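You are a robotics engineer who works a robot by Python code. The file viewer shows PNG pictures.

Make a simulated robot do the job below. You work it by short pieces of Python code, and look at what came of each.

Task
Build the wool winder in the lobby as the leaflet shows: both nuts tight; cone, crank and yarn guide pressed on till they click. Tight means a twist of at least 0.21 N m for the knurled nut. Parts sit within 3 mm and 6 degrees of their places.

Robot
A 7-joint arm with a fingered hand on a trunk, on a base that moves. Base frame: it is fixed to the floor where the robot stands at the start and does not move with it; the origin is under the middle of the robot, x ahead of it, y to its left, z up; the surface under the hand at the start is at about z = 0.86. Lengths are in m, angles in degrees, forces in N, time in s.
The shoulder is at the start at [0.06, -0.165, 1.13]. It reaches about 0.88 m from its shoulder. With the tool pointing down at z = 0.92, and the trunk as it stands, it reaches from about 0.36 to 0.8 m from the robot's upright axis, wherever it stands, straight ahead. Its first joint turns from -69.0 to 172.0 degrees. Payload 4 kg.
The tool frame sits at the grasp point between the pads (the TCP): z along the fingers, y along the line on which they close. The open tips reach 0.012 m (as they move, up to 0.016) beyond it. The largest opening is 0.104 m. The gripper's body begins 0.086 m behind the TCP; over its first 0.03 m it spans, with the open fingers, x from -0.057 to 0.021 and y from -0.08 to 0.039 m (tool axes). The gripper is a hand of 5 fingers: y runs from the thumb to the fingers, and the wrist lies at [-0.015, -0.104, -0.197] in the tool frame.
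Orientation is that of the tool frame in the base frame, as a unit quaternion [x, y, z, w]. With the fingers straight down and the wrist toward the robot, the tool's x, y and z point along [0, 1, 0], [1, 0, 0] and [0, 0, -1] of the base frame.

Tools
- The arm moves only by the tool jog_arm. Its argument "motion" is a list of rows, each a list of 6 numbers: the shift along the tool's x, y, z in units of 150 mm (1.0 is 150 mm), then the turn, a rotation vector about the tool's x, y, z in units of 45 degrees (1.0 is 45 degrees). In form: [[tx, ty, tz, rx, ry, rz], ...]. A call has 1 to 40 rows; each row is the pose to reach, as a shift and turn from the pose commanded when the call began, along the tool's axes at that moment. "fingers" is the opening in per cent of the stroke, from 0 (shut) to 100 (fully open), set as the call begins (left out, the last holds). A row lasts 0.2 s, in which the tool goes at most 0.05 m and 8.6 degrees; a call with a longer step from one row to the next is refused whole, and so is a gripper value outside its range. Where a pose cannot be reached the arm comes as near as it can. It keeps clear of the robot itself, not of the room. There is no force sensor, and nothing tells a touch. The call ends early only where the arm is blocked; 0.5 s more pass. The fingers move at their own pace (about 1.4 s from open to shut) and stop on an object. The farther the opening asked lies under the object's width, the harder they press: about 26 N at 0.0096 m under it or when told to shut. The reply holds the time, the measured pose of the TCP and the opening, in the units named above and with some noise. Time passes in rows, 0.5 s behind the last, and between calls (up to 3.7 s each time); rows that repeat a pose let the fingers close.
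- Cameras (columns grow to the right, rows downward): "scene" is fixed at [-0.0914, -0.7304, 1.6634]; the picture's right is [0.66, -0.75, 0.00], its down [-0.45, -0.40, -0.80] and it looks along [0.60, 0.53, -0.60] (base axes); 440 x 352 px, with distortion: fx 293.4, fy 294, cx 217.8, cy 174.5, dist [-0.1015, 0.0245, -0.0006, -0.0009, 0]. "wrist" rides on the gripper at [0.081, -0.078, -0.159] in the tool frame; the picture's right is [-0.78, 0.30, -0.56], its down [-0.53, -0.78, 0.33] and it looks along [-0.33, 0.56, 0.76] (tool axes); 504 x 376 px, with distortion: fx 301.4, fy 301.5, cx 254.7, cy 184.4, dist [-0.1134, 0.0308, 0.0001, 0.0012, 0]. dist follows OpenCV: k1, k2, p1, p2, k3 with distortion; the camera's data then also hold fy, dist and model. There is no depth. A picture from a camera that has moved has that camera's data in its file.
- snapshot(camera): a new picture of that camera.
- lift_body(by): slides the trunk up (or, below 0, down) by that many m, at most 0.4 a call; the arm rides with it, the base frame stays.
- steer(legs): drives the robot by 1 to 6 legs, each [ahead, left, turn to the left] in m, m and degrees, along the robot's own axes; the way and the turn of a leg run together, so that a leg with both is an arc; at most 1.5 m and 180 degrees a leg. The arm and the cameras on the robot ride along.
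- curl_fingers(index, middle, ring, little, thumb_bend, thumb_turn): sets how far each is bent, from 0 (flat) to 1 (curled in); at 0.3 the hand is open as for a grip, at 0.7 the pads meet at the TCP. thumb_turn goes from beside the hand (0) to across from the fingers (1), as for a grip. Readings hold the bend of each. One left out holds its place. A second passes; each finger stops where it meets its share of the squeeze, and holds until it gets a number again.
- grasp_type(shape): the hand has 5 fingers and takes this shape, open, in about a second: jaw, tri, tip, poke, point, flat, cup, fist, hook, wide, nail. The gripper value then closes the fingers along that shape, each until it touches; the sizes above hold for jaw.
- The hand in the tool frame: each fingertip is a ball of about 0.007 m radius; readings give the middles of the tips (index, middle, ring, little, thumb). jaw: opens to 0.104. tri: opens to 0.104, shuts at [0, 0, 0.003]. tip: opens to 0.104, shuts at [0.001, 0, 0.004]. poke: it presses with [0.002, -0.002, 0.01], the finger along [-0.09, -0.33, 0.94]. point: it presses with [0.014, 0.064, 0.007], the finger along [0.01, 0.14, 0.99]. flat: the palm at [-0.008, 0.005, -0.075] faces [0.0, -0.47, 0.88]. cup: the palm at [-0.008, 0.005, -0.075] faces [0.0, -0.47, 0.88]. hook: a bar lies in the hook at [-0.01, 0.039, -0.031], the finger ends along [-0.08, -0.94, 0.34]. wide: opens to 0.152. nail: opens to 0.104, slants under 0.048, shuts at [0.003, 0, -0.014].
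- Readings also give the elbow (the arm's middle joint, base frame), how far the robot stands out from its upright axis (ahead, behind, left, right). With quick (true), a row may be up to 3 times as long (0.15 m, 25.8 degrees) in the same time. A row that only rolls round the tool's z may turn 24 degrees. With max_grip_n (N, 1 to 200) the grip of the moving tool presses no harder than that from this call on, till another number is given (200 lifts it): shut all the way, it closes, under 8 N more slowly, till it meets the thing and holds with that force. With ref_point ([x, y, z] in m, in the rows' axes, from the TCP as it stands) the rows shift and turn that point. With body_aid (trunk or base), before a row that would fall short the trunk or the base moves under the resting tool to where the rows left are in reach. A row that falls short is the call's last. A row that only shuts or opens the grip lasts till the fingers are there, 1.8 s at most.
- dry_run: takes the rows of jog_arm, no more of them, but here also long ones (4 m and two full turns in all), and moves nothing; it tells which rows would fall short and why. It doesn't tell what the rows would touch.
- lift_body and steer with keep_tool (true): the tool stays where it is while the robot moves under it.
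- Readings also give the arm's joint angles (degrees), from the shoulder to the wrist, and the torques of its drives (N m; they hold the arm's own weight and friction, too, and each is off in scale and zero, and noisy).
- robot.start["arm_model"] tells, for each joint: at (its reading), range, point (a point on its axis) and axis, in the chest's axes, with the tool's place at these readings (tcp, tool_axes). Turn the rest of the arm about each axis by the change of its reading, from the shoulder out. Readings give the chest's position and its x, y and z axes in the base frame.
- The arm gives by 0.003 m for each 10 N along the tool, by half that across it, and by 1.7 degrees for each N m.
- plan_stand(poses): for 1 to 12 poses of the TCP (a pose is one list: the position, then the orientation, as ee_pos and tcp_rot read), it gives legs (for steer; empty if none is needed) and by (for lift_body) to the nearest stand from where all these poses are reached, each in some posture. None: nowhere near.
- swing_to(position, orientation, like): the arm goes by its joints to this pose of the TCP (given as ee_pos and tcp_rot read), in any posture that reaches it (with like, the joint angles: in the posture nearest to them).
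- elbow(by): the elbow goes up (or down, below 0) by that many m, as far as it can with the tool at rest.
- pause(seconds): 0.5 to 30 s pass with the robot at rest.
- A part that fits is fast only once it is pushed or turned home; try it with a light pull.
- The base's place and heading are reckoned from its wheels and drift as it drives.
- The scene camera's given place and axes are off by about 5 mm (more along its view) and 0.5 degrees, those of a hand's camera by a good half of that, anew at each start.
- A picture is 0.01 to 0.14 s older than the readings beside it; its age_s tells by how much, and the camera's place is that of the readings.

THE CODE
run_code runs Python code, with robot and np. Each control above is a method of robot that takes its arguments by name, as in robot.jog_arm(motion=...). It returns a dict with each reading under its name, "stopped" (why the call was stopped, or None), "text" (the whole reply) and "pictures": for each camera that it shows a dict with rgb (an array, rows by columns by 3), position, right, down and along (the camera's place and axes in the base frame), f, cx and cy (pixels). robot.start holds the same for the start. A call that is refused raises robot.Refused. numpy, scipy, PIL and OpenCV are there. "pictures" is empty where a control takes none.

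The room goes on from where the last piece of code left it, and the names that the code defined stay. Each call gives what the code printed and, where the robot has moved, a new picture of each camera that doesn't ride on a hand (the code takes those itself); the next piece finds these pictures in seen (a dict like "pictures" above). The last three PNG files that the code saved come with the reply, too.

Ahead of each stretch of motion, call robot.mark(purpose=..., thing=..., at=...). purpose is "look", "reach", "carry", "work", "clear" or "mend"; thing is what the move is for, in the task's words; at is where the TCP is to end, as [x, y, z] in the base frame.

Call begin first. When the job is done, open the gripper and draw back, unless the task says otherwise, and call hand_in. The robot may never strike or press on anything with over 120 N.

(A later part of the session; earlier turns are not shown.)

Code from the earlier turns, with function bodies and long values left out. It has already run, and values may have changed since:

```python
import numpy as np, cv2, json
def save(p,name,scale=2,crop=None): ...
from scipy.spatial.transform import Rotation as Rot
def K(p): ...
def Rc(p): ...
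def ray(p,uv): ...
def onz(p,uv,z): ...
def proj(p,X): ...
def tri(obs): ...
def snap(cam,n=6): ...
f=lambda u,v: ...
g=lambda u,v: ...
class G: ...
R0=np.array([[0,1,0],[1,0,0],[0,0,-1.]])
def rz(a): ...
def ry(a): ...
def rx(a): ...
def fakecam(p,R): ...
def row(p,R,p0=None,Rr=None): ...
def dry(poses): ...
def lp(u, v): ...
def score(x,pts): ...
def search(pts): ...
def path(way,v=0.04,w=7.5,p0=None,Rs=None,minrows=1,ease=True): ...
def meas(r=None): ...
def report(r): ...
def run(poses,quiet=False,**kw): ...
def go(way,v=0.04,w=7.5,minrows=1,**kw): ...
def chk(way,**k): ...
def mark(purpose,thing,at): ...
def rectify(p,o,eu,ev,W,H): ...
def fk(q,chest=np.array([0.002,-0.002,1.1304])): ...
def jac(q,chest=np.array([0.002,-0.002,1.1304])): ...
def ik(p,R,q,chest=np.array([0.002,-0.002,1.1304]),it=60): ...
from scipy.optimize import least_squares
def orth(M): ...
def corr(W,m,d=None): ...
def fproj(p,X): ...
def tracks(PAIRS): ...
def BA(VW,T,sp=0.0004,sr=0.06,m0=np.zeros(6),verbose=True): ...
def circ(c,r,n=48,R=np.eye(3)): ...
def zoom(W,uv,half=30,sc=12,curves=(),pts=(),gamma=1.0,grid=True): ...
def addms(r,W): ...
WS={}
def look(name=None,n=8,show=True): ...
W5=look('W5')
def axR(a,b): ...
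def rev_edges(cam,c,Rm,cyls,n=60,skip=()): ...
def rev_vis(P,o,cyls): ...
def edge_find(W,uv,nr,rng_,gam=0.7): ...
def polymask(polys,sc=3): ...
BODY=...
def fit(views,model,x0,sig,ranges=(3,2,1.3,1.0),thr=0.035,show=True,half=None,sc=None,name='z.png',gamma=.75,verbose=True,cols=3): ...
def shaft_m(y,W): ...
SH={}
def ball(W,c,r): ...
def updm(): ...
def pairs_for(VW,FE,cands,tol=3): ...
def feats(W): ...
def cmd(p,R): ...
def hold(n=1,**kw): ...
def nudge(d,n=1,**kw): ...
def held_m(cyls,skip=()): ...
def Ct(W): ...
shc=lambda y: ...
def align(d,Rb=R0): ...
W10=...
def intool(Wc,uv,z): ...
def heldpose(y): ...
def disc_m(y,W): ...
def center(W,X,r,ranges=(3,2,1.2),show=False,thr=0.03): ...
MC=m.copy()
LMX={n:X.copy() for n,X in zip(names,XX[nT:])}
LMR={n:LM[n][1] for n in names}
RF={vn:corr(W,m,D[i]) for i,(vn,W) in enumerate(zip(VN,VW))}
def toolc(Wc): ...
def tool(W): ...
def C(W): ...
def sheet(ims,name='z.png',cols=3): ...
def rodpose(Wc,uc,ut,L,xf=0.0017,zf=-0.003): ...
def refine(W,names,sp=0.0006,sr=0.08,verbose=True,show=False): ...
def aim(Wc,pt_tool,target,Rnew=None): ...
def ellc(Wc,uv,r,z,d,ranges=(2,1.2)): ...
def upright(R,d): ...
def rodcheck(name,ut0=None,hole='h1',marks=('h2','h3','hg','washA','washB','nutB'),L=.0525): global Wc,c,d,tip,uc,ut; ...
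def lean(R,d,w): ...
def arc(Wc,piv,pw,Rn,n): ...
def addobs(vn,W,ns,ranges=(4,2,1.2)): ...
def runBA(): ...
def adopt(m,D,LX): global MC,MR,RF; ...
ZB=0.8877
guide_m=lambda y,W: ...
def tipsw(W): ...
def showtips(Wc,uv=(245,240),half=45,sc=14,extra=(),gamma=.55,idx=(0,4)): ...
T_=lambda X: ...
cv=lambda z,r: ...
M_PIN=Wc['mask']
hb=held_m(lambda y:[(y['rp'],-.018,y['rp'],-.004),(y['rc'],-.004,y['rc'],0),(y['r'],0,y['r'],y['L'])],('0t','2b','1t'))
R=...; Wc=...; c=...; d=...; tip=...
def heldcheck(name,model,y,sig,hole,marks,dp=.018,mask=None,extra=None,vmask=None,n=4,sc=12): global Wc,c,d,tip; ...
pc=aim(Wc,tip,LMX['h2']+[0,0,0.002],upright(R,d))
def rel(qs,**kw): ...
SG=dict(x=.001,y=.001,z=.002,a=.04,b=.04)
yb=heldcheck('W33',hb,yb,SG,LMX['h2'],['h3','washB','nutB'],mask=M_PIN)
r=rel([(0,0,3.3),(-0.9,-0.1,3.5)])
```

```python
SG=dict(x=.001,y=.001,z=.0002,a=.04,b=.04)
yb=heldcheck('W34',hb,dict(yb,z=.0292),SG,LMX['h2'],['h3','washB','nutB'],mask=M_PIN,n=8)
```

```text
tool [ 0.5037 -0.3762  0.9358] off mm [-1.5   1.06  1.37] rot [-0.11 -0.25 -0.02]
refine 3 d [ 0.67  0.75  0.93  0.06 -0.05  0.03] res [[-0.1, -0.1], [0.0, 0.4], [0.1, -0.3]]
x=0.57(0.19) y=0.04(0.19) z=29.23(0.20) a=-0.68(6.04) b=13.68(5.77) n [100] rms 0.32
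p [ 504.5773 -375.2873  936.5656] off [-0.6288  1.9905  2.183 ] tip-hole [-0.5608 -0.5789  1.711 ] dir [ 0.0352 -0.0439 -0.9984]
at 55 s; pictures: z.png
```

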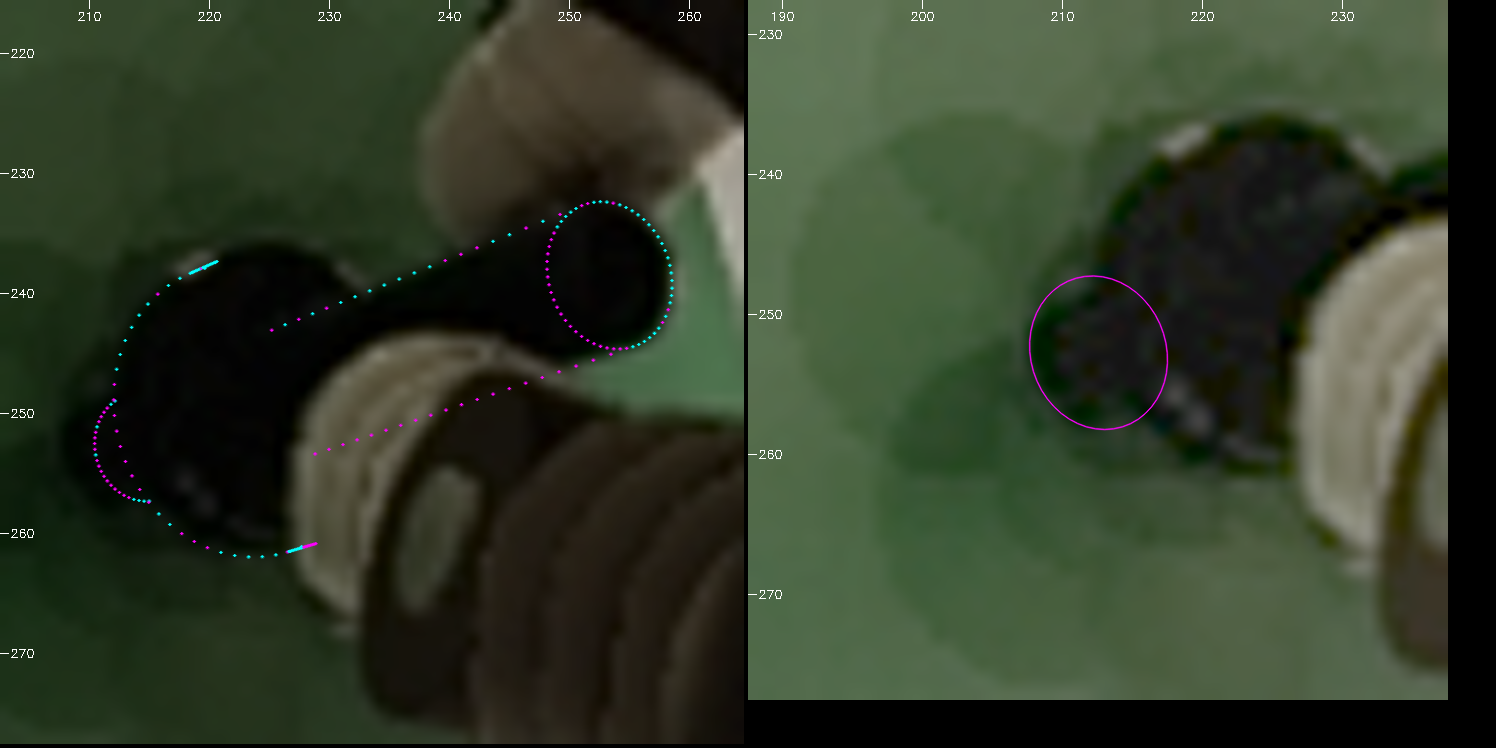

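```python
def seg_obs(W,A,B,n=40,rg=2,thr=0.04):
    t=np.linspace(.04,.96,n); P=A+(B-A)*t[:,None]; cc=(P-W['position'])@Rc(W); uv=fproj(W,P); tg=fproj(W,P+(B-A)*1e-3)-uv; tg/=np.linalg.norm(tg,axis=1,keepdims=True); nr=np.c_[-tg[:,1],tg[:,0]]
    V=(uv[:,0]>4)&(uv[:,0]<499)&(uv[:,1]>4)&(uv[:,1]<371)&(cc[:,2]>0.05)&(np.abs(cc[:,:2]/cc[:,2:]).max(1)<1.2)
    if W.get('mask') is not None:
        mk=cv2.dilate(W['mask'],np.ones((5,5),np.uint8)); V&=mk[np.clip(uv[:,1].round().astype(int),0,375),np.clip(uv[:,0].round().astype(int),0,503)]==0
    i=np.where(V)[0]
    if len(i)==0: return t[i],uv[i],nr[i]
    dd,gs=edge_find(W,uv[i],nr[i],rg); ok=gs>thr; i=i[ok]
    return t[i],uv[i]+nr[i]*dd[ok,None],nr[i]
def rob(e,s):
    e=e/s; e2=e*e+1e-12; return e*np.sqrt(np.log1p(e2)/e2)
def corners(b):
    ex=np.array([np.cos(b[0]),np.sin(b[0]),0]); ey=np.array([-ex[1],ex[0],0]); o=LMX['h2']
    return [o+ex*u+ey*v for u,v in [(b[1],b[3]),(b[2],b[3]),(b[2],b[4]),(b[1],b[4])]]
RF['W26']['mask']=W5['mask']; RF['W22']['mask']=W10['mask']
vs=[RF[k] for k in ('W10','W11','W22','W26')]
ex=LMX['h3']-LMX['h1']; a0=np.arctan2(ex[1],ex[0]); ex/=np.linalg.norm(ex); ey=np.array([-ex[1],ex[0],0])
for uv in [(664,262),(821,418),(518,933),(263,783)]:
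    X=onz(RF['W10'],f(*uv),ZB)-LMX['h2']; print(X@ex,X@ey)
X=[onz(RF['W10'],f(*uv),ZB)-LMX['h2'] for uv in [(664,262),(518,933)]]
bp=np.array([a0,X[1]@ex,X[0]@ex,X[0]@ey,X[1]@ey])
for rg in (2.5,1.5,1):
    cs=corners(bp); ob=[[seg_obs(W,cs[k],cs[(k+1)%4],rg=rg) for k in range(4)] for W in vs]
    def rs(b):
        cs=corners(b); o=[]
        for W,oo in zip(vs,ob):
            for k,(t,q,nr) in enumerate(oo):
                if len(t): o.append(rob(((fproj(W,cs[k]+(cs[(k+1)%4]-cs[k])*t[:,None])-q)*nr).sum(1),.3))
        return np.concatenate(o)
    bp=least_squares(rs,bp,x_scale=1e-3).x
print(np.degrees(bp[0]),np.degrees(a0),bp[1:]*1e3)
cs=corners(bp)
for W,oo in zip(vs,ob):
    print([ (len(t),round(float(np.median(((fproj(W,cs[k]+(cs[(k+1)%4]-cs[k])*t[:,None])-q)*nr).sum(1))),2)) if len(t) else None for k,(t,q,nr) in enumerate(oo)])
print([(n,((LMX[n]-LMX['h2'])@ex*1e3).round(2),((LMX[n]-LMX['h2'])@ey*1e3).round(2)) for n in ('h1','h3','hg')])
```

```text
0.11948180460475702 0.04385963964037441
0.1198483591578429 -0.051367464908515174
-0.11949985378016775 -0.05183698700285213
-0.11901483498506044 0.045368944991403946
-3.4037026467127576 -3.494715968331317 [-120.1389  119.8989   45.0438  -51.8723]
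[(34, 0.02), (35, -0.03), (20, -0.01), (22, -0.06)]
[(39, 0.01), (35, -0.0), (12, -0.1), (28, -0.03)]
[(37, 0.02), (31, 0.28), (8, 0.16), (34, 0.16)]
[(38, -0.04), (33, -0.13), (3, -0.53), (26, -0.29)]
[('h1', np.float64(-44.18), np.float64(-0.01)), ('h3', np.float64(44.07), np.float64(-0.01)), ('hg', np.float64(22.14), np.float64(-40.1))]
at 55 s; pictures: none, as the robot has not moved
```

```python
BC=corners(bp); BEX=np.array([np.cos(bp[0]),np.sin(bp[0]),0]); BEY=np.array([-BEX[1],BEX[0],0])
SEGS=[(BC[k],BC[(k+1)%4]) for k in range(4)]
def refine(W,names,sp=0.0007,sr=0.07,verbose=True,segs=None,show=False):
    segs=SEGS if segs is None else segs
    Wc=C(W); sv=np.r_[[sp]*3,[np.radians(sr)]*3]; z=np.zeros(6); Xs=[];us=[];nn=[]
    for n in names:
        uv=fproj(Wc,LMX[n])[0]
        if not(10<uv[0]<494 and 10<uv[1]<366): continue
        if W.get('mask') is not None and cv2.dilate(W['mask'],np.ones((7,7),np.uint8))[int(uv[1]),int(uv[0])]: continue
        u,y=center(Wc,LMX[n],LMR[n]); Xs.append(LMX[n]);us.append(u);nn.append(n)
    Xs=np.array(Xs).reshape(-1,3);us=np.array(us).reshape(-1,2)
    for rg in (3,1.2):
        q=corr(W,MC,z*sv); q['isC']=True
        ob=[seg_obs(q,A,B,rg=rg) for A,B in segs]
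        def rs(z,rep=False):
            q=corr(W,MC,z*sv); o=[z]; rp=[]
            if len(Xs):
                e=(fproj(q,Xs)-us)/0.17; n2=(e**2).sum(1,keepdims=True)+1e-9; o.append((e*np.sqrt(np.log1p(n2/4)/(n2/4))).ravel())
            for (A,B),(t,u,nr) in zip(segs,ob):
                if len(t)>3:
                    e=((fproj(q,A+(B-A)*t[:,None])-u)*nr).sum(1); o.append(rob(e,.3*max(1,rg/1.5))*min(1,np.sqrt(8/len(t)))); rp.append((len(t),round(float(np.median(e)),2)))
            return rp if rep else np.concatenate(o)
        so=least_squares(rs,z); z=so.x
    q=corr(W,MC,z*sv); q['isC']=True
    if verbose: print('refine d',(z*sv*np.r_[[1e3]*3,[57.3]*3]).round(2),'sd',(np.sqrt(np.diag(np.linalg.inv(so.jac.T@so.jac)))[:3]*sp*1e3).round(2),dict(zip(nn,(fproj(q,Xs)-us).round(1).tolist())) if len(Xs) else '',rs(z,True))
    return q
for nm in ('W31','W32','W33','W34'):
    W=WS[nm]; Wc=refine(W,['h3','nutB']); Wc['mask']=M_PIN
    y=fit([Wc],hb,dict(yb,a=0.02),SG,show=False,thr=0.02); c,d=heldpose(y); tip=c+d*.018; p,R=tool(Wc); print(nm,'off',(p-W['cmd'][0])*1e3,'tip-hole',(p+R@tip-LMX['h2'])*1e3,'dir',R@d)
yb=y
```

```text
refine d [-0.1   0.1   0.53  0.02  0.04  0.02] sd [0.25 0.23 0.24] {'h3': [0.1, 0.0], 'nutB': [-0.1, -0.1]} [(30, 0.04), (29, 0.04), (17, -0.03)]
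x=1.05(0.14) y=-1.20(0.12) z=29.28(0.20) a=53.06(3.80) b=-0.06(4.22) n [109] rms 0.32
W31 off [-0.1462  3.0845  2.3965] tip-hole [0.513  1.9017 8.874 ] dir [ 0.0106 -0.0056 -0.9999]
refine d [-0.84  0.78 -0.4   0.03  0.04 -0.  ] sd [0.3  0.23 0.32] {'h3': [0.1, 0.0]} [(28, -0.03), (31, -0.0), (16, -0.0)]
x=0.18(0.17) y=-0.33(0.19) z=29.23(0.20) a=29.18(5.70) b=30.32(4.98) n [96] rms 0.33
W32 off [0.0139 1.5409 1.4828] tip-hole [ 0.4326 -3.4514  0.9699] dir [-0.0005 -0.0368 -0.9993]
refine d [ 0.97  0.56 -0.09  0.05 -0.01 -0.02] sd [0.25 0.22 0.23] {'h3': [-0.0, 0.1], 'nutB': [-0.0, -0.2]} [(30, -0.01), (32, 0.11), (17, -0.02)]
x=0.56(0.13) y=-0.02(0.12) z=29.26(0.20) a=10.34(3.42) b=10.51(3.88) n [114] rms 0.37
W33 off [0.6289 3.0059 3.8419] tip-hole [ 1.3662  0.751  -0.1724] dir [ 0.0277 -0.0341 -0.999 ]
refine d [1.1  0.77 0.59 0.04 0.01 0.01] sd [0.25 0.22 0.23] {'h3': [0.1, -0.0], 'nutB': [-0.1, -0.2]} [(30, -0.02), (28, 0.15), (18, -0.05)]
x=1.46(0.14) y=-0.87(0.12) z=29.32(0.20) a=27.22(3.58) b=-14.06(4.01) n [123] rms 0.41
W34 off [-0.4121  1.9447  1.8753] tip-hole [-0.5115  1.3256  1.2465] dir [ 0.032  -0.005  -0.9995]
at 55 s; pictures: none, as the robot has not moved
```

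```python
def greenish(W,lo=2,hi=30):
    q={k:v for k,v in W.items() if not isinstance(k,tuple)}; g_=W['rgb'].astype(float)
    v=np.clip((g_[...,1]-lo)/(hi-lo),0,1)*255; q['rgb']=np.stack([v]*3,-1).astype(np.uint8); return q
print(Wc['rgb'][250,203:222,1],Wc['rgb'][232:240,224,1])
ims=[]
for nm in ('W33','W34'):
    W=WS[nm]; Wc=refine(W,['h3','nutB'],verbose=False); Wc['mask']=M_PIN; Wg=greenish(Wc)
    y=fit([Wg],hb,dict(yb,x=.0006,y=0,a=0.005,b=.008,z=.0293),SG,name=None,thr=0.12,sc=14,gamma=1,ranges=(1.5,1,1)); ims+=G.ims
    c,d=heldpose(y); tip=c+d*.018; p,R=tool(Wc); print(nm,'off',(p-W['cmd'][0])*1e3,'tip-hole',(p+R@tip-LMX['h2'])*1e3,'dir',R@d,'grip pt',c-d*.026)
    ims.append(zoom(Wg,(222,250),22,20,[(circ(LMX['h2'],.0042),(255,0,255))]))
sheet(ims,cols=2)
```

```text
[28 24 24 23 19 11  4  3  2  3  2  1  1  1  2  1  1  2  1] [27 23 24 25  8  2  3  3]
x=0.46(0.12) y=-0.02(0.12) z=29.32(0.20) a=9.54(3.30) b=19.63(3.43) n [100] rms 0.46
W33 off [0.6289 3.0059 3.8419] tip-hole [ 1.2076  0.5407 -0.2356] dir [ 0.0222 -0.0414 -0.9989] grip pt [0.001  0.0002 0.0033]
x=0.54(0.13) y=-0.03(0.13) z=29.35(0.20) a=-0.14(3.90) b=24.95(4.26) n [100] rms 0.45
W34 off [-0.4121  1.9447  1.8753] tip-hole [-0.6133 -0.767   1.2815] dir [ 0.0261 -0.0523 -0.9983] grip pt [ 0.0012 -0.      0.0034]
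at 55 s; pictures: z.png
```

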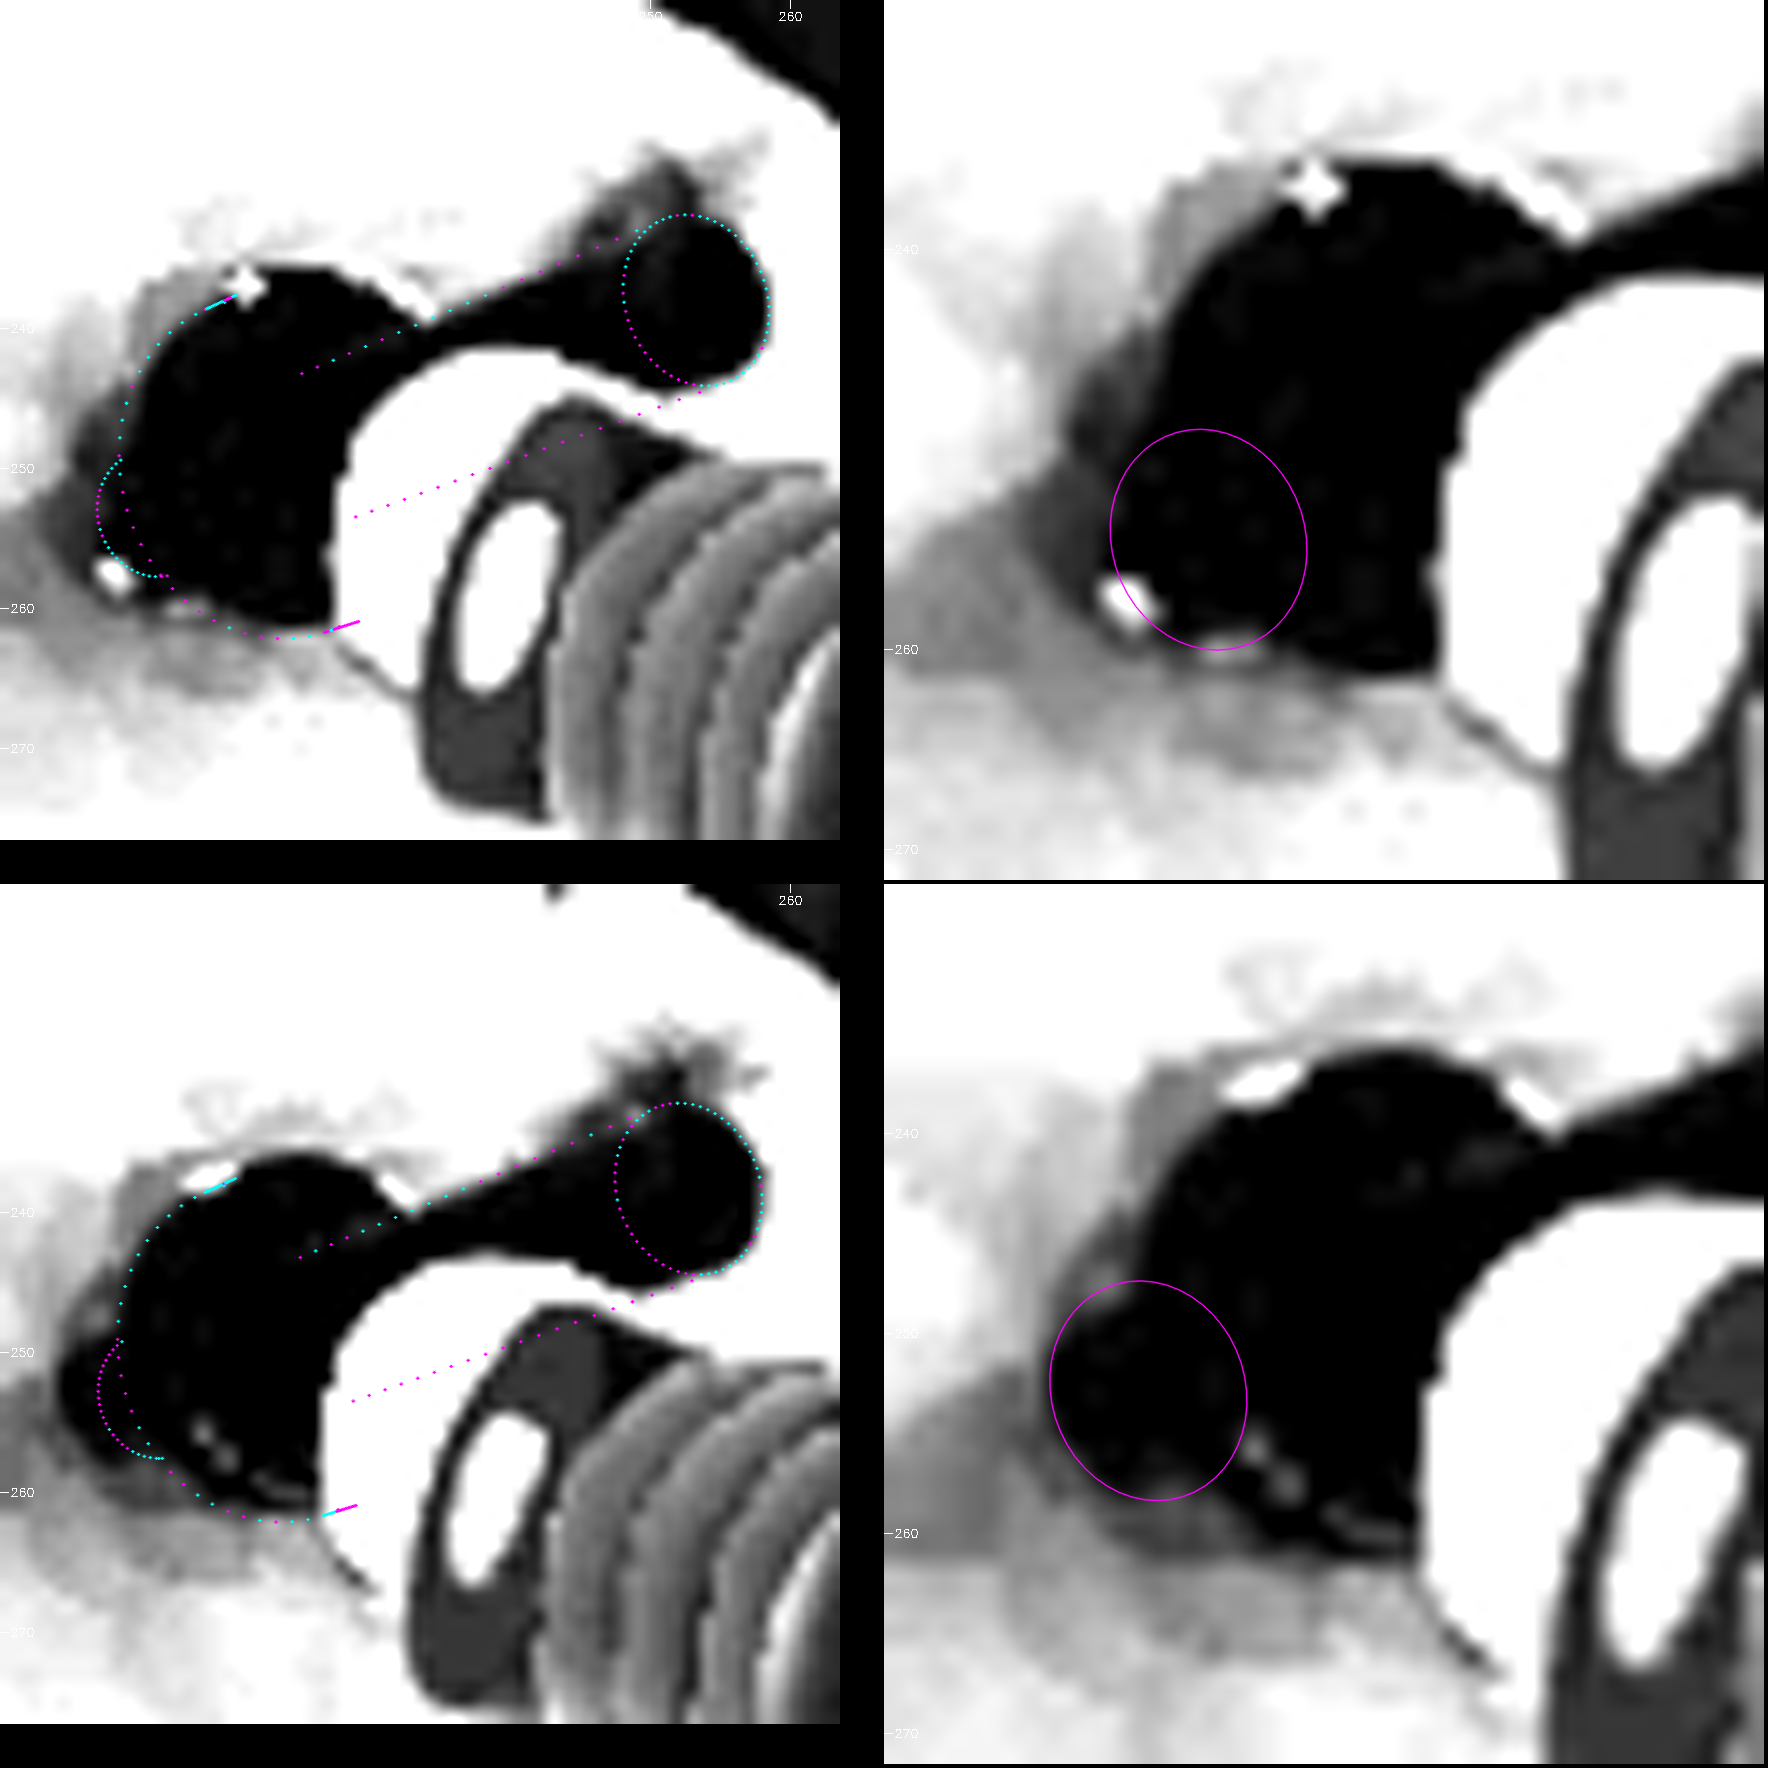

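```python
yb=y
def circ_in(cx,cy,z0,z1,r=0.7,n=6,ph=0):
    return [(cx+r*np.cos(ph+2*np.pi*k/n),cy+r*np.sin(ph+2*np.pi*k/n),z0+(z1-z0)*(k+1)/n) for k in range(n)]
r=rel([(0.35,1.0,-0.5),(0.35,1.0,-1.5)]+circ_in(0.35,1.0,-1.6,-2.6)+[(0.35,1.0,-3.4)])
def blackcheck(nm):
    global Wc,c,d,tip,yb
    W=look(nm,n=6,show=False); W['mask']=W10['mask']; Wc=refine(W,['h3','nutB']); Wc['mask']=M_PIN; Wg=greenish(Wc)
    yb=fit([Wg],hb,yb,SG,name=None,thr=0.12,sc=14,gamma=1,ranges=(2,1.5,1))
    c,d=heldpose(yb); tip=c+d*.018; p,R=tool(Wc); print(nm,'off',(p-W['cmd'][0])*1e3,'tip-hole',(p+R@tip-LMX['h2'])*1e3,'dir',R@d,'grip pt',c-d*.026)
    sheet(G.ims+[zoom(Wg,(222,250),22,20,[(circ(LMX['h2'],.0042),(255,0,255))])],cols=2)
blackcheck('W35')
```

```text
t 57.3 stop None pos [ 0.5059 -0.3751  0.9334] err mm [0.3 1.2 2.4] rot [-0.1 -0.3 -0. ] gap 0.0052 q [96.6, 74.8, -117.1, 114.9, 39.7, -70.7, 97.9]
tool [ 0.5043 -0.375   0.935 ] off mm [-1.27  1.23  4.04] rot [-0.   -0.13 -0.07]
refine d [ 0.73  0.71 -0.72  0.03  0.01  0.05] sd [0.24 0.22 0.22] {'h3': [0.0, -0.1], 'nutB': [0.0, -0.0]} [(29, -0.09), (33, 0.07), (17, -0.01)]
x=-0.19(0.12) y=-0.39(0.11) z=29.35(0.20) a=16.93(4.78) b=25.56(4.15) n [71] rms 0.41
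W35 off [-0.4586  2.0426  3.2536] tip-hole [-1.3896  0.3116 -0.7825] dir [ 0.0111 -0.0397 -0.9992] grip pt [0.0005 0.     0.0034]
at 57 s; pictures: scene, z.png
```

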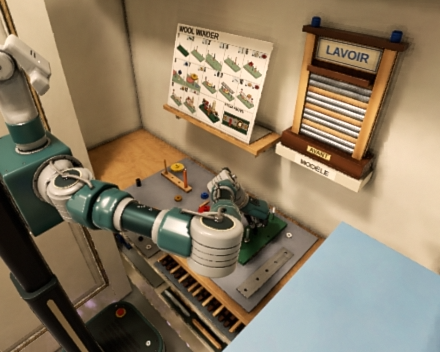

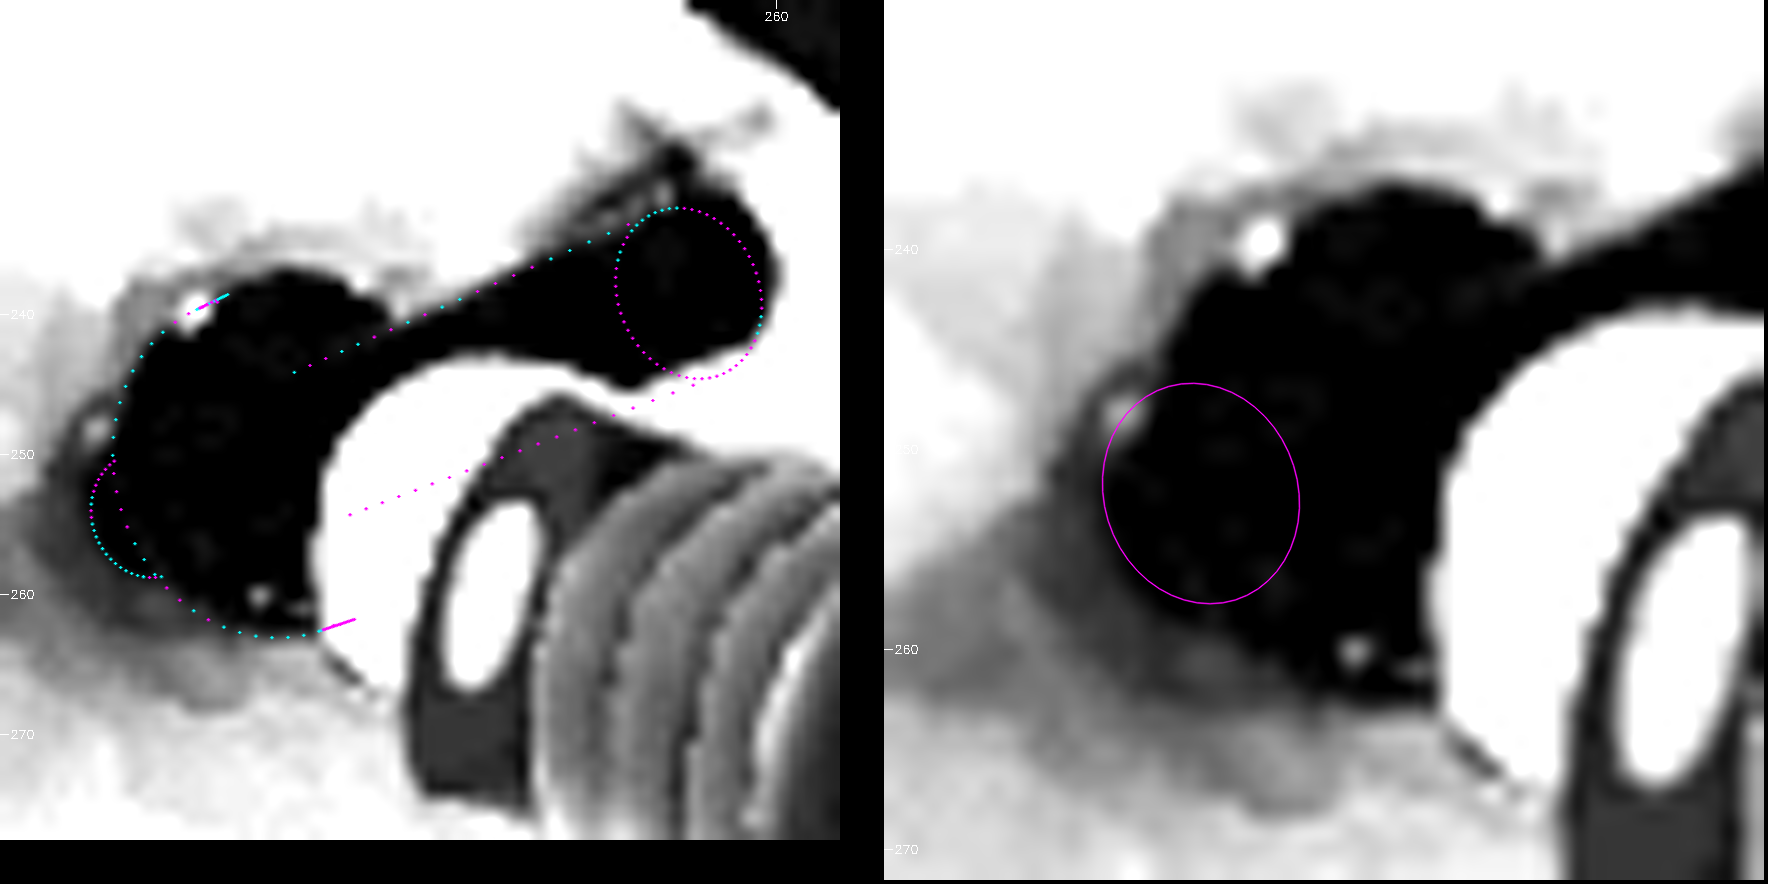

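```python
Wg=greenish(Wc)
Wg['mask']=polymask([BODY,[(705,690),(740,630),(800,540),(960,410),(980,600),(830,700),(790,680),(750,670),(720,705)],[(680,750),(700,730),(730,725),(770,745),(820,750),(880,900),(700,830)]])
yb=fit([Wg],hb,dict(yb,a=.06,b=.03,z=.0287),dict(x=.001,y=.001,z=.0006,a=.04,b=.04),name='z.png',thr=0.12,sc=14,gamma=1,ranges=(2.5,1.5,1))
c,d=heldpose(yb); tip=c+d*.018; p,R=tool(Wc); print('tip-hole',(p+R@tip-LMX['h2'])*1e3,'dir',R@d,'grip pt',c-d*.026, G.last['fingertips'])
```

```text
x=-0.34(0.24) y=-0.31(0.23) z=28.87(0.54) a=47.62(3.83) b=27.86(4.25) n [97] rms 0.47
tip-hole [-1.8826  0.4975 -0.3063] dir [-0.0132 -0.0208 -0.9997] grip pt [0.0004 0.0009 0.0029] [[0.0019, 0.0094, 0.004], [-0.0091, -0.0037, -0.0496], [-0.0251, -0.0068, -0.059], [-0.037, -0.0082, -0.0642], [0.0008, -0.0108, 0.0034]]
at 57 s; pictures: z.png
```

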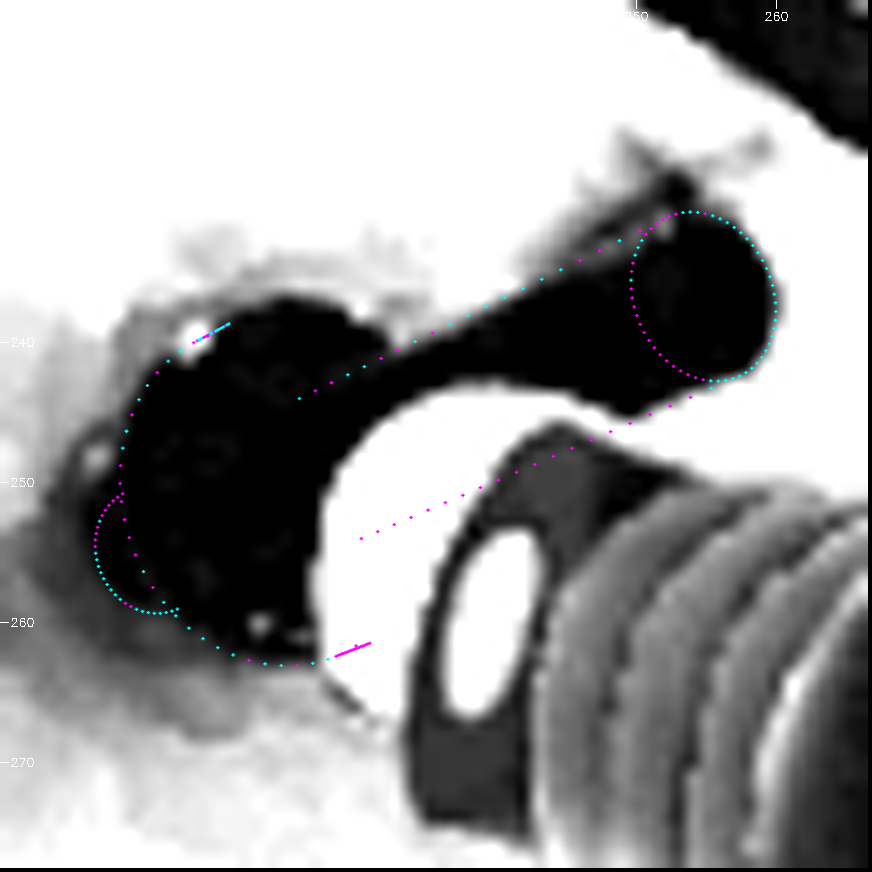

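```python
Rn=lean(R,d,(-0.07,0.033,-1)); tw=p+R@tip
u=np.array([0.9,-0.42,0])
ps=[aim(Wc,tip,tw+u*a*1e-3+[0,0,b*1e-3],Rn) for a,b in [(0,1.2),(0.8,1.0),(1.6,0.8),(2.4,0.5),(3.0,0.0),(3.0,-0.8)]]
r=run(ps); print(r['fingertips'])
M_PIN=Wg['mask']; SG=dict(x=.001,y=.001,z=.0005,a=.04,b=.04)
blackcheck('W36')
```

```text
t 58.7 stop None pos [ 0.5095 -0.3796  0.9315] err mm [-1.4  0.5  1.4] rot [-0.1 -0.1  0.2] gap 0.0029 q [97.0, 74.1, -116.0, 110.8, 46.7, -68.7, 92.7]
[[0.0008, 0.0091, 0.0052], [-0.0091, -0.0036, -0.0483], [-0.0248, -0.0066, -0.0564], [-0.0363, -0.0078, -0.0635], [0.0008, -0.0108, 0.0034]]
tool [ 0.5119 -0.3776  0.9326] off mm [0.94 2.47 2.44] rot [-0.23  0.01  0.16]
refine d [-0.79 -0.4  -0.97  0.02  0.07 -0.03] sd [0.24 0.22 0.21] {'h3': [0.1, 0.0], 'nutB': [0.0, -0.1]} [(30, -0.04), (28, 0.13), (17, 0.04)]
x=-0.84(0.20) y=-0.57(0.19) z=28.95(0.46) a=81.36(3.43) b=25.85(2.91) n [115] rms 0.43
W36 off [-0.1272  2.1277  1.434 ] tip-hole [ 0.0196 -0.6399 -2.9413] dir [-0.0971  0.0525 -0.9939] grip pt [-0.0002  0.0015  0.003 ]
at 59 s; pictures: scene, z.png
```

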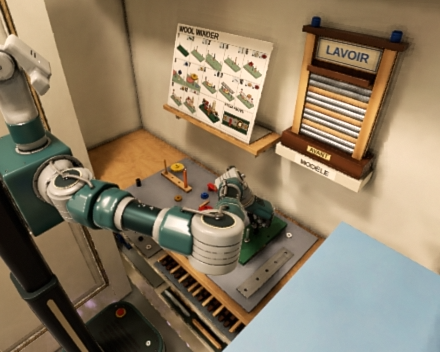

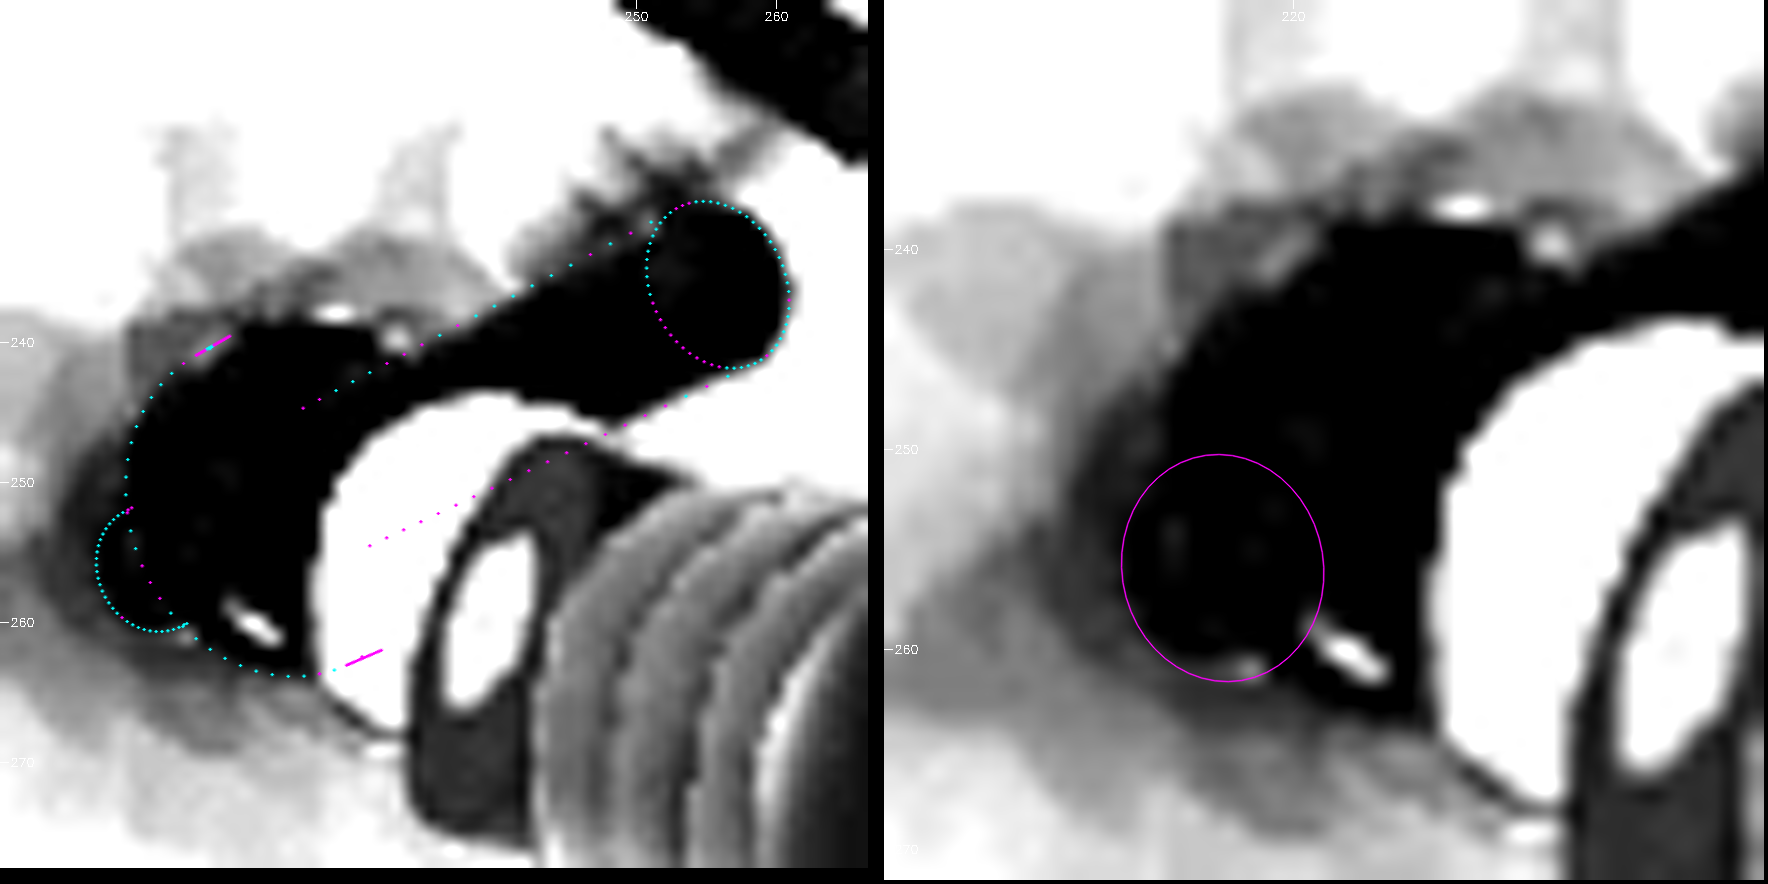

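```python
p,R=tool(Wc); Rn=upright(R,d); Hb=LMX['h2']+[0,-0.0005,0]
Rm_=Rot.from_rotvec(0.6*Rot.from_matrix(Rn@R.T).as_rotvec()).as_matrix()@R
ps=[aim(Wc,tip,Hb+[0,0,-.0035],Rm_)]+[aim(Wc,tip,Hb+[0,0,z],Rn) for z in (-.005,-.008,-.0115,-.0148)]
r=run(ps); print(r['fingertips'])
blackcheck('W37')
```

```text
t 60.0 stop None pos [ 0.5063 -0.3771  0.9192] err mm [-0.   0.3  0.8] rot [0.1 0.  0.1] gap 0.0029 q [93.7, 75.0, -117.0, 114.8, 35.6, -68.5, 101.2]
[[0.0008, 0.0091, 0.0052], [-0.0091, -0.0036, -0.0483], [-0.0248, -0.0066, -0.0564], [-0.0363, -0.0078, -0.0635], [0.0008, -0.0108, 0.0034]]
tool [ 0.5052 -0.3754  0.9197] off mm [-1.14  2.01  1.32] rot [0.06 0.17 0.19]
refine d [ 0.81  0.38  0.11  0.04  0.   -0.02] sd [0.23 0.2  0.21] {'h3': [0.1, 0.0], 'nutB': [-0.0, -0.2]} [(29, -0.01), (30, 0.09), (17, 0.0)]
x=-0.83(0.19) y=-0.35(0.20) z=28.96(0.46) a=67.07(4.57) b=28.23(3.91) n [106] rms 0.41
W37 off [-0.3819  2.4874  1.3476] tip-hole [  0.0084  -0.2234 -14.8837] dir [ 0.0075 -0.0056 -1.    ] grip pt [-0.0001  0.0014  0.003 ]
at 60 s; pictures: scene, z.png
```

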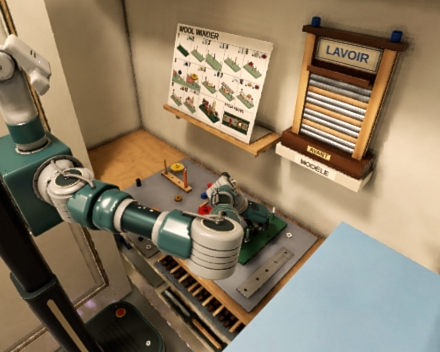

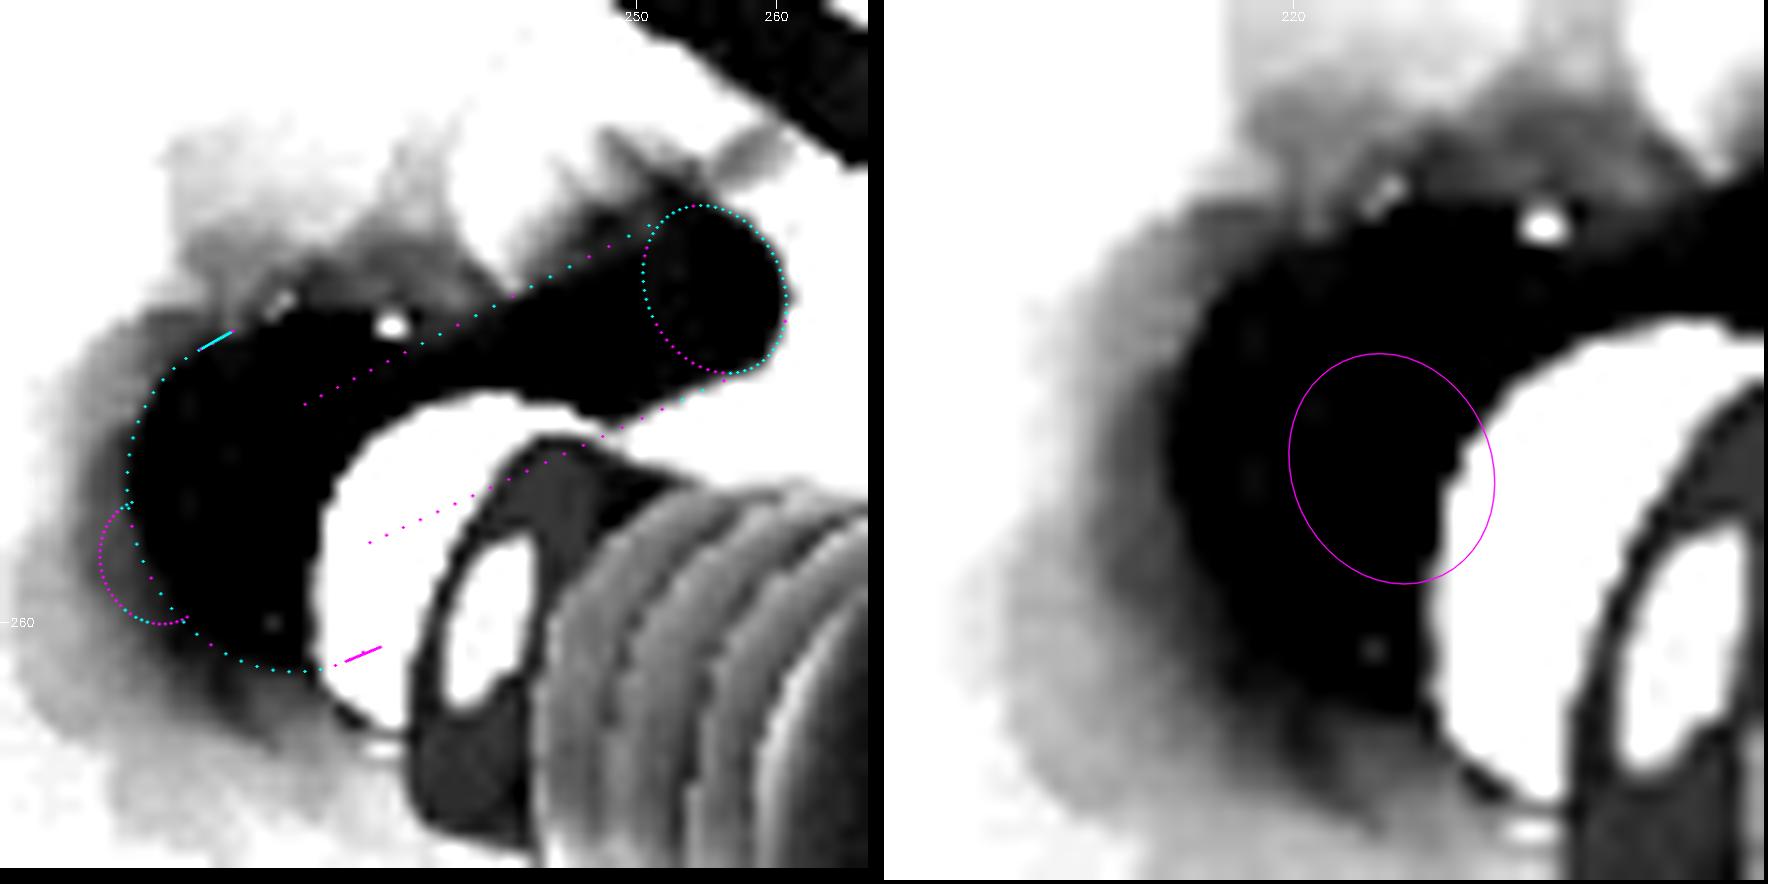

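```python
r=rel([(0,-0.3,-1.2)])
mark('clear','black shaft',(0.506,-0.376,0.97))
r=hold(1,fingers=20); print(r['fingertips'])
W=look('W38',n=3,show=False); W['mask']=W5['mask']; Wc=refine(W,['h3','nutB'])
a=zoom(Wc,(235,250),45,10,[circ(LMX['h2']+[0,0,.0035],.009),circ(LMX['h2']+[0,0,.040],.004)],gamma=.5)
sheet([a])
```

```text
t 60.5 stop None pos [ 0.5063 -0.3774  0.9195] err mm [-0.   0.3  2.3] rot [0.2 0.1 0.1] gap 0.0029 q [93.6, 75.2, -117.0, 114.7, 35.5, -68.3, 101.2]
t 62.3 stop None pos [ 0.5061 -0.3775  0.9194] err mm [-0.2  0.2  2.2] rot [ 0.   0.1 -0. ] gap 0.021 q [93.6, 75.2, -117.0, 114.7, 35.5, -68.3, 101.2]
[[-0.0002, 0.0171, 0.0039], [-0.0088, -0.0041, -0.0469], [-0.0247, -0.0067, -0.0563], [-0.0361, -0.0074, -0.0622], [0.0004, -0.0186, 0.0032]]
tool [ 0.5047 -0.3758  0.9191] off mm [-1.64  1.91  1.92] rot [0.06 0.14 0.2 ]
refine d [ 0.88 -0.18 -0.09  0.04  0.02 -0.03] sd [0.23 0.21 0.21] {'h3': [0.0, 0.1], 'nutB': [-0.0, -0.2]} [(30, 0.01), (32, 0.12), (17, 0.02)]
at 62 s; pictures: scene, z.png
```

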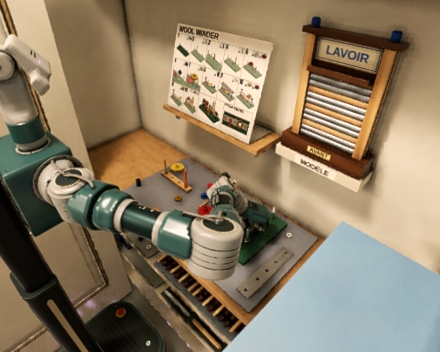

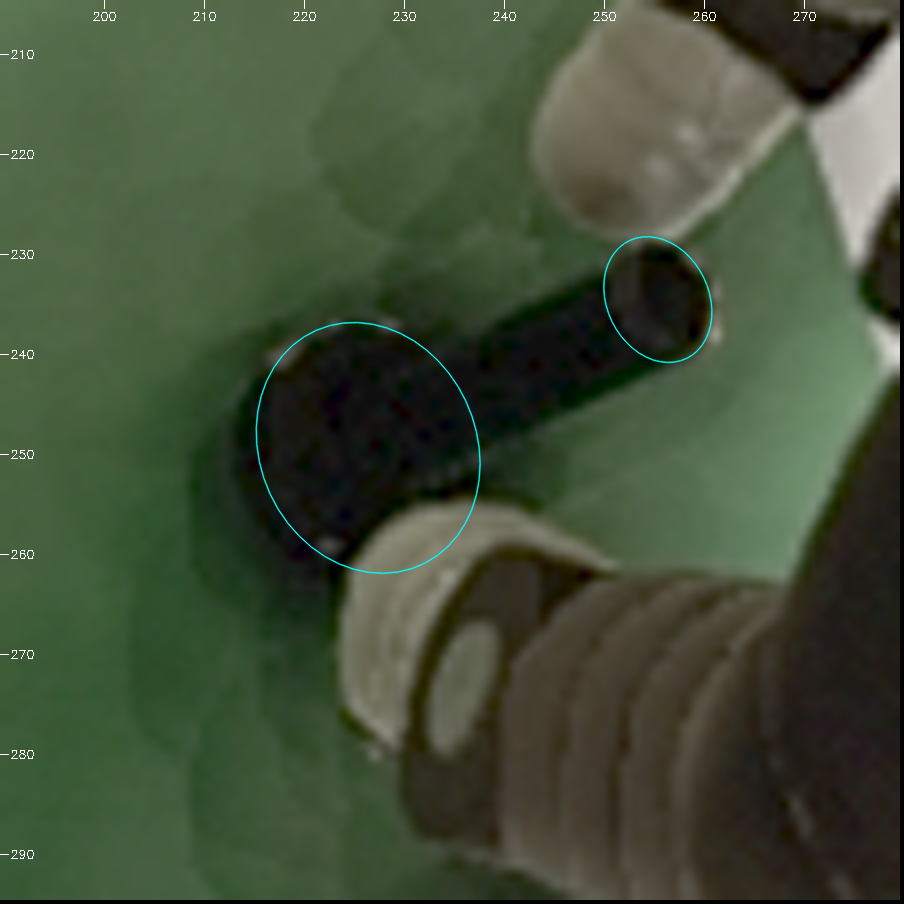

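```python
s=SH['brass']; RB=rz(-20)@R0
G.off=np.array([0.0,0.0018,0.0010]); G.rfix=Rot.from_rotvec(np.radians([-0.25,0,0.1])).as_matrix()
tgt=np.array([s['x'],s['y'],0.936])-RB@np.array([0.0008,-0.0003,0])
way=[(G.p+[0,0,0.04],G.R),cmd((0.50,-0.33,1.0),rz(-36)@R0),cmd((0.49,-0.05,1.03),RB),cmd((0.515,0.09,1.02),RB),cmd(tgt+[0,0,0.045],RB),cmd(tgt+[0,0,0.02],RB),cmd(tgt,RB)]
r=chk(way)
if 'every row is in reach' in r['text']:
    mark('reach','brass shaft',tgt); r=go(way)
```

```text
17 every row is in reach

t 66.6 stop None pos [0.5336 0.1237 0.9352] err mm [-0.8  0.3  0.2] rot [-0.2 -0.1 -0.3] gap 0.0211 q [91.2, 1.9, -108.0, 91.0, 55.9, -86.7, 115.8]
at 67 s; pictures: scene
```

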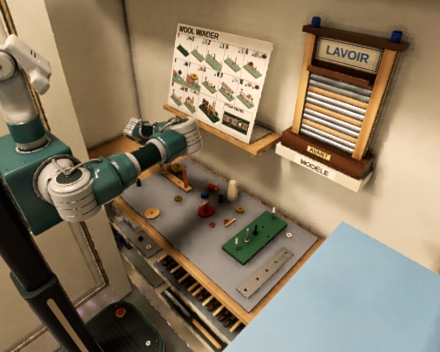

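```python
M_TIP20=polymask([BODY,[(722,660),(770,590),(850,490),(960,410),(980,600),(840,720),(830,670),(800,660),(765,698),(735,690)],[(672,790),(695,755),(740,755),(770,780),(820,790),(880,945),(820,935),(690,860)]])
W=look('W39',n=4,show=False); W['mask']=M_TIP20; Wc=refine(W,['yel','rackh'],segs=[]); p,R=tool(Wc)
y=fit([Wc],shaft_m,s,dict(x=.002,y=.002),name=None); X=np.array([y['x'],y['y'],p[2]-0.003]); print('rod in tool',R.T@(X-p),G.last['fingertips'])
sheet([G.ims[0],showtips(Wc)])
```

```text
tool [0.5337 0.1254 0.9353] off mm [-0.67  1.99  0.25] rot [-0.32 -0.03 -0.24]
refine d [ 0.8   0.49  0.17  0.01 -0.03  0.02] sd [0.41 0.4  0.59] {'yel': [-0.0, -0.0]} []
x=534.65(0.06) y=126.53(0.08) n [143] rms 0.48
rod in tool [ 0.0005 -0.0002  0.003 ] [[-0.0002, 0.0171, 0.0039], [-0.0088, -0.0041, -0.0469], [-0.0247, -0.0067, -0.0563], [-0.0361, -0.0074, -0.0622], [0.0004, -0.0186, 0.0032]]
at 67 s; pictures: z.png
```

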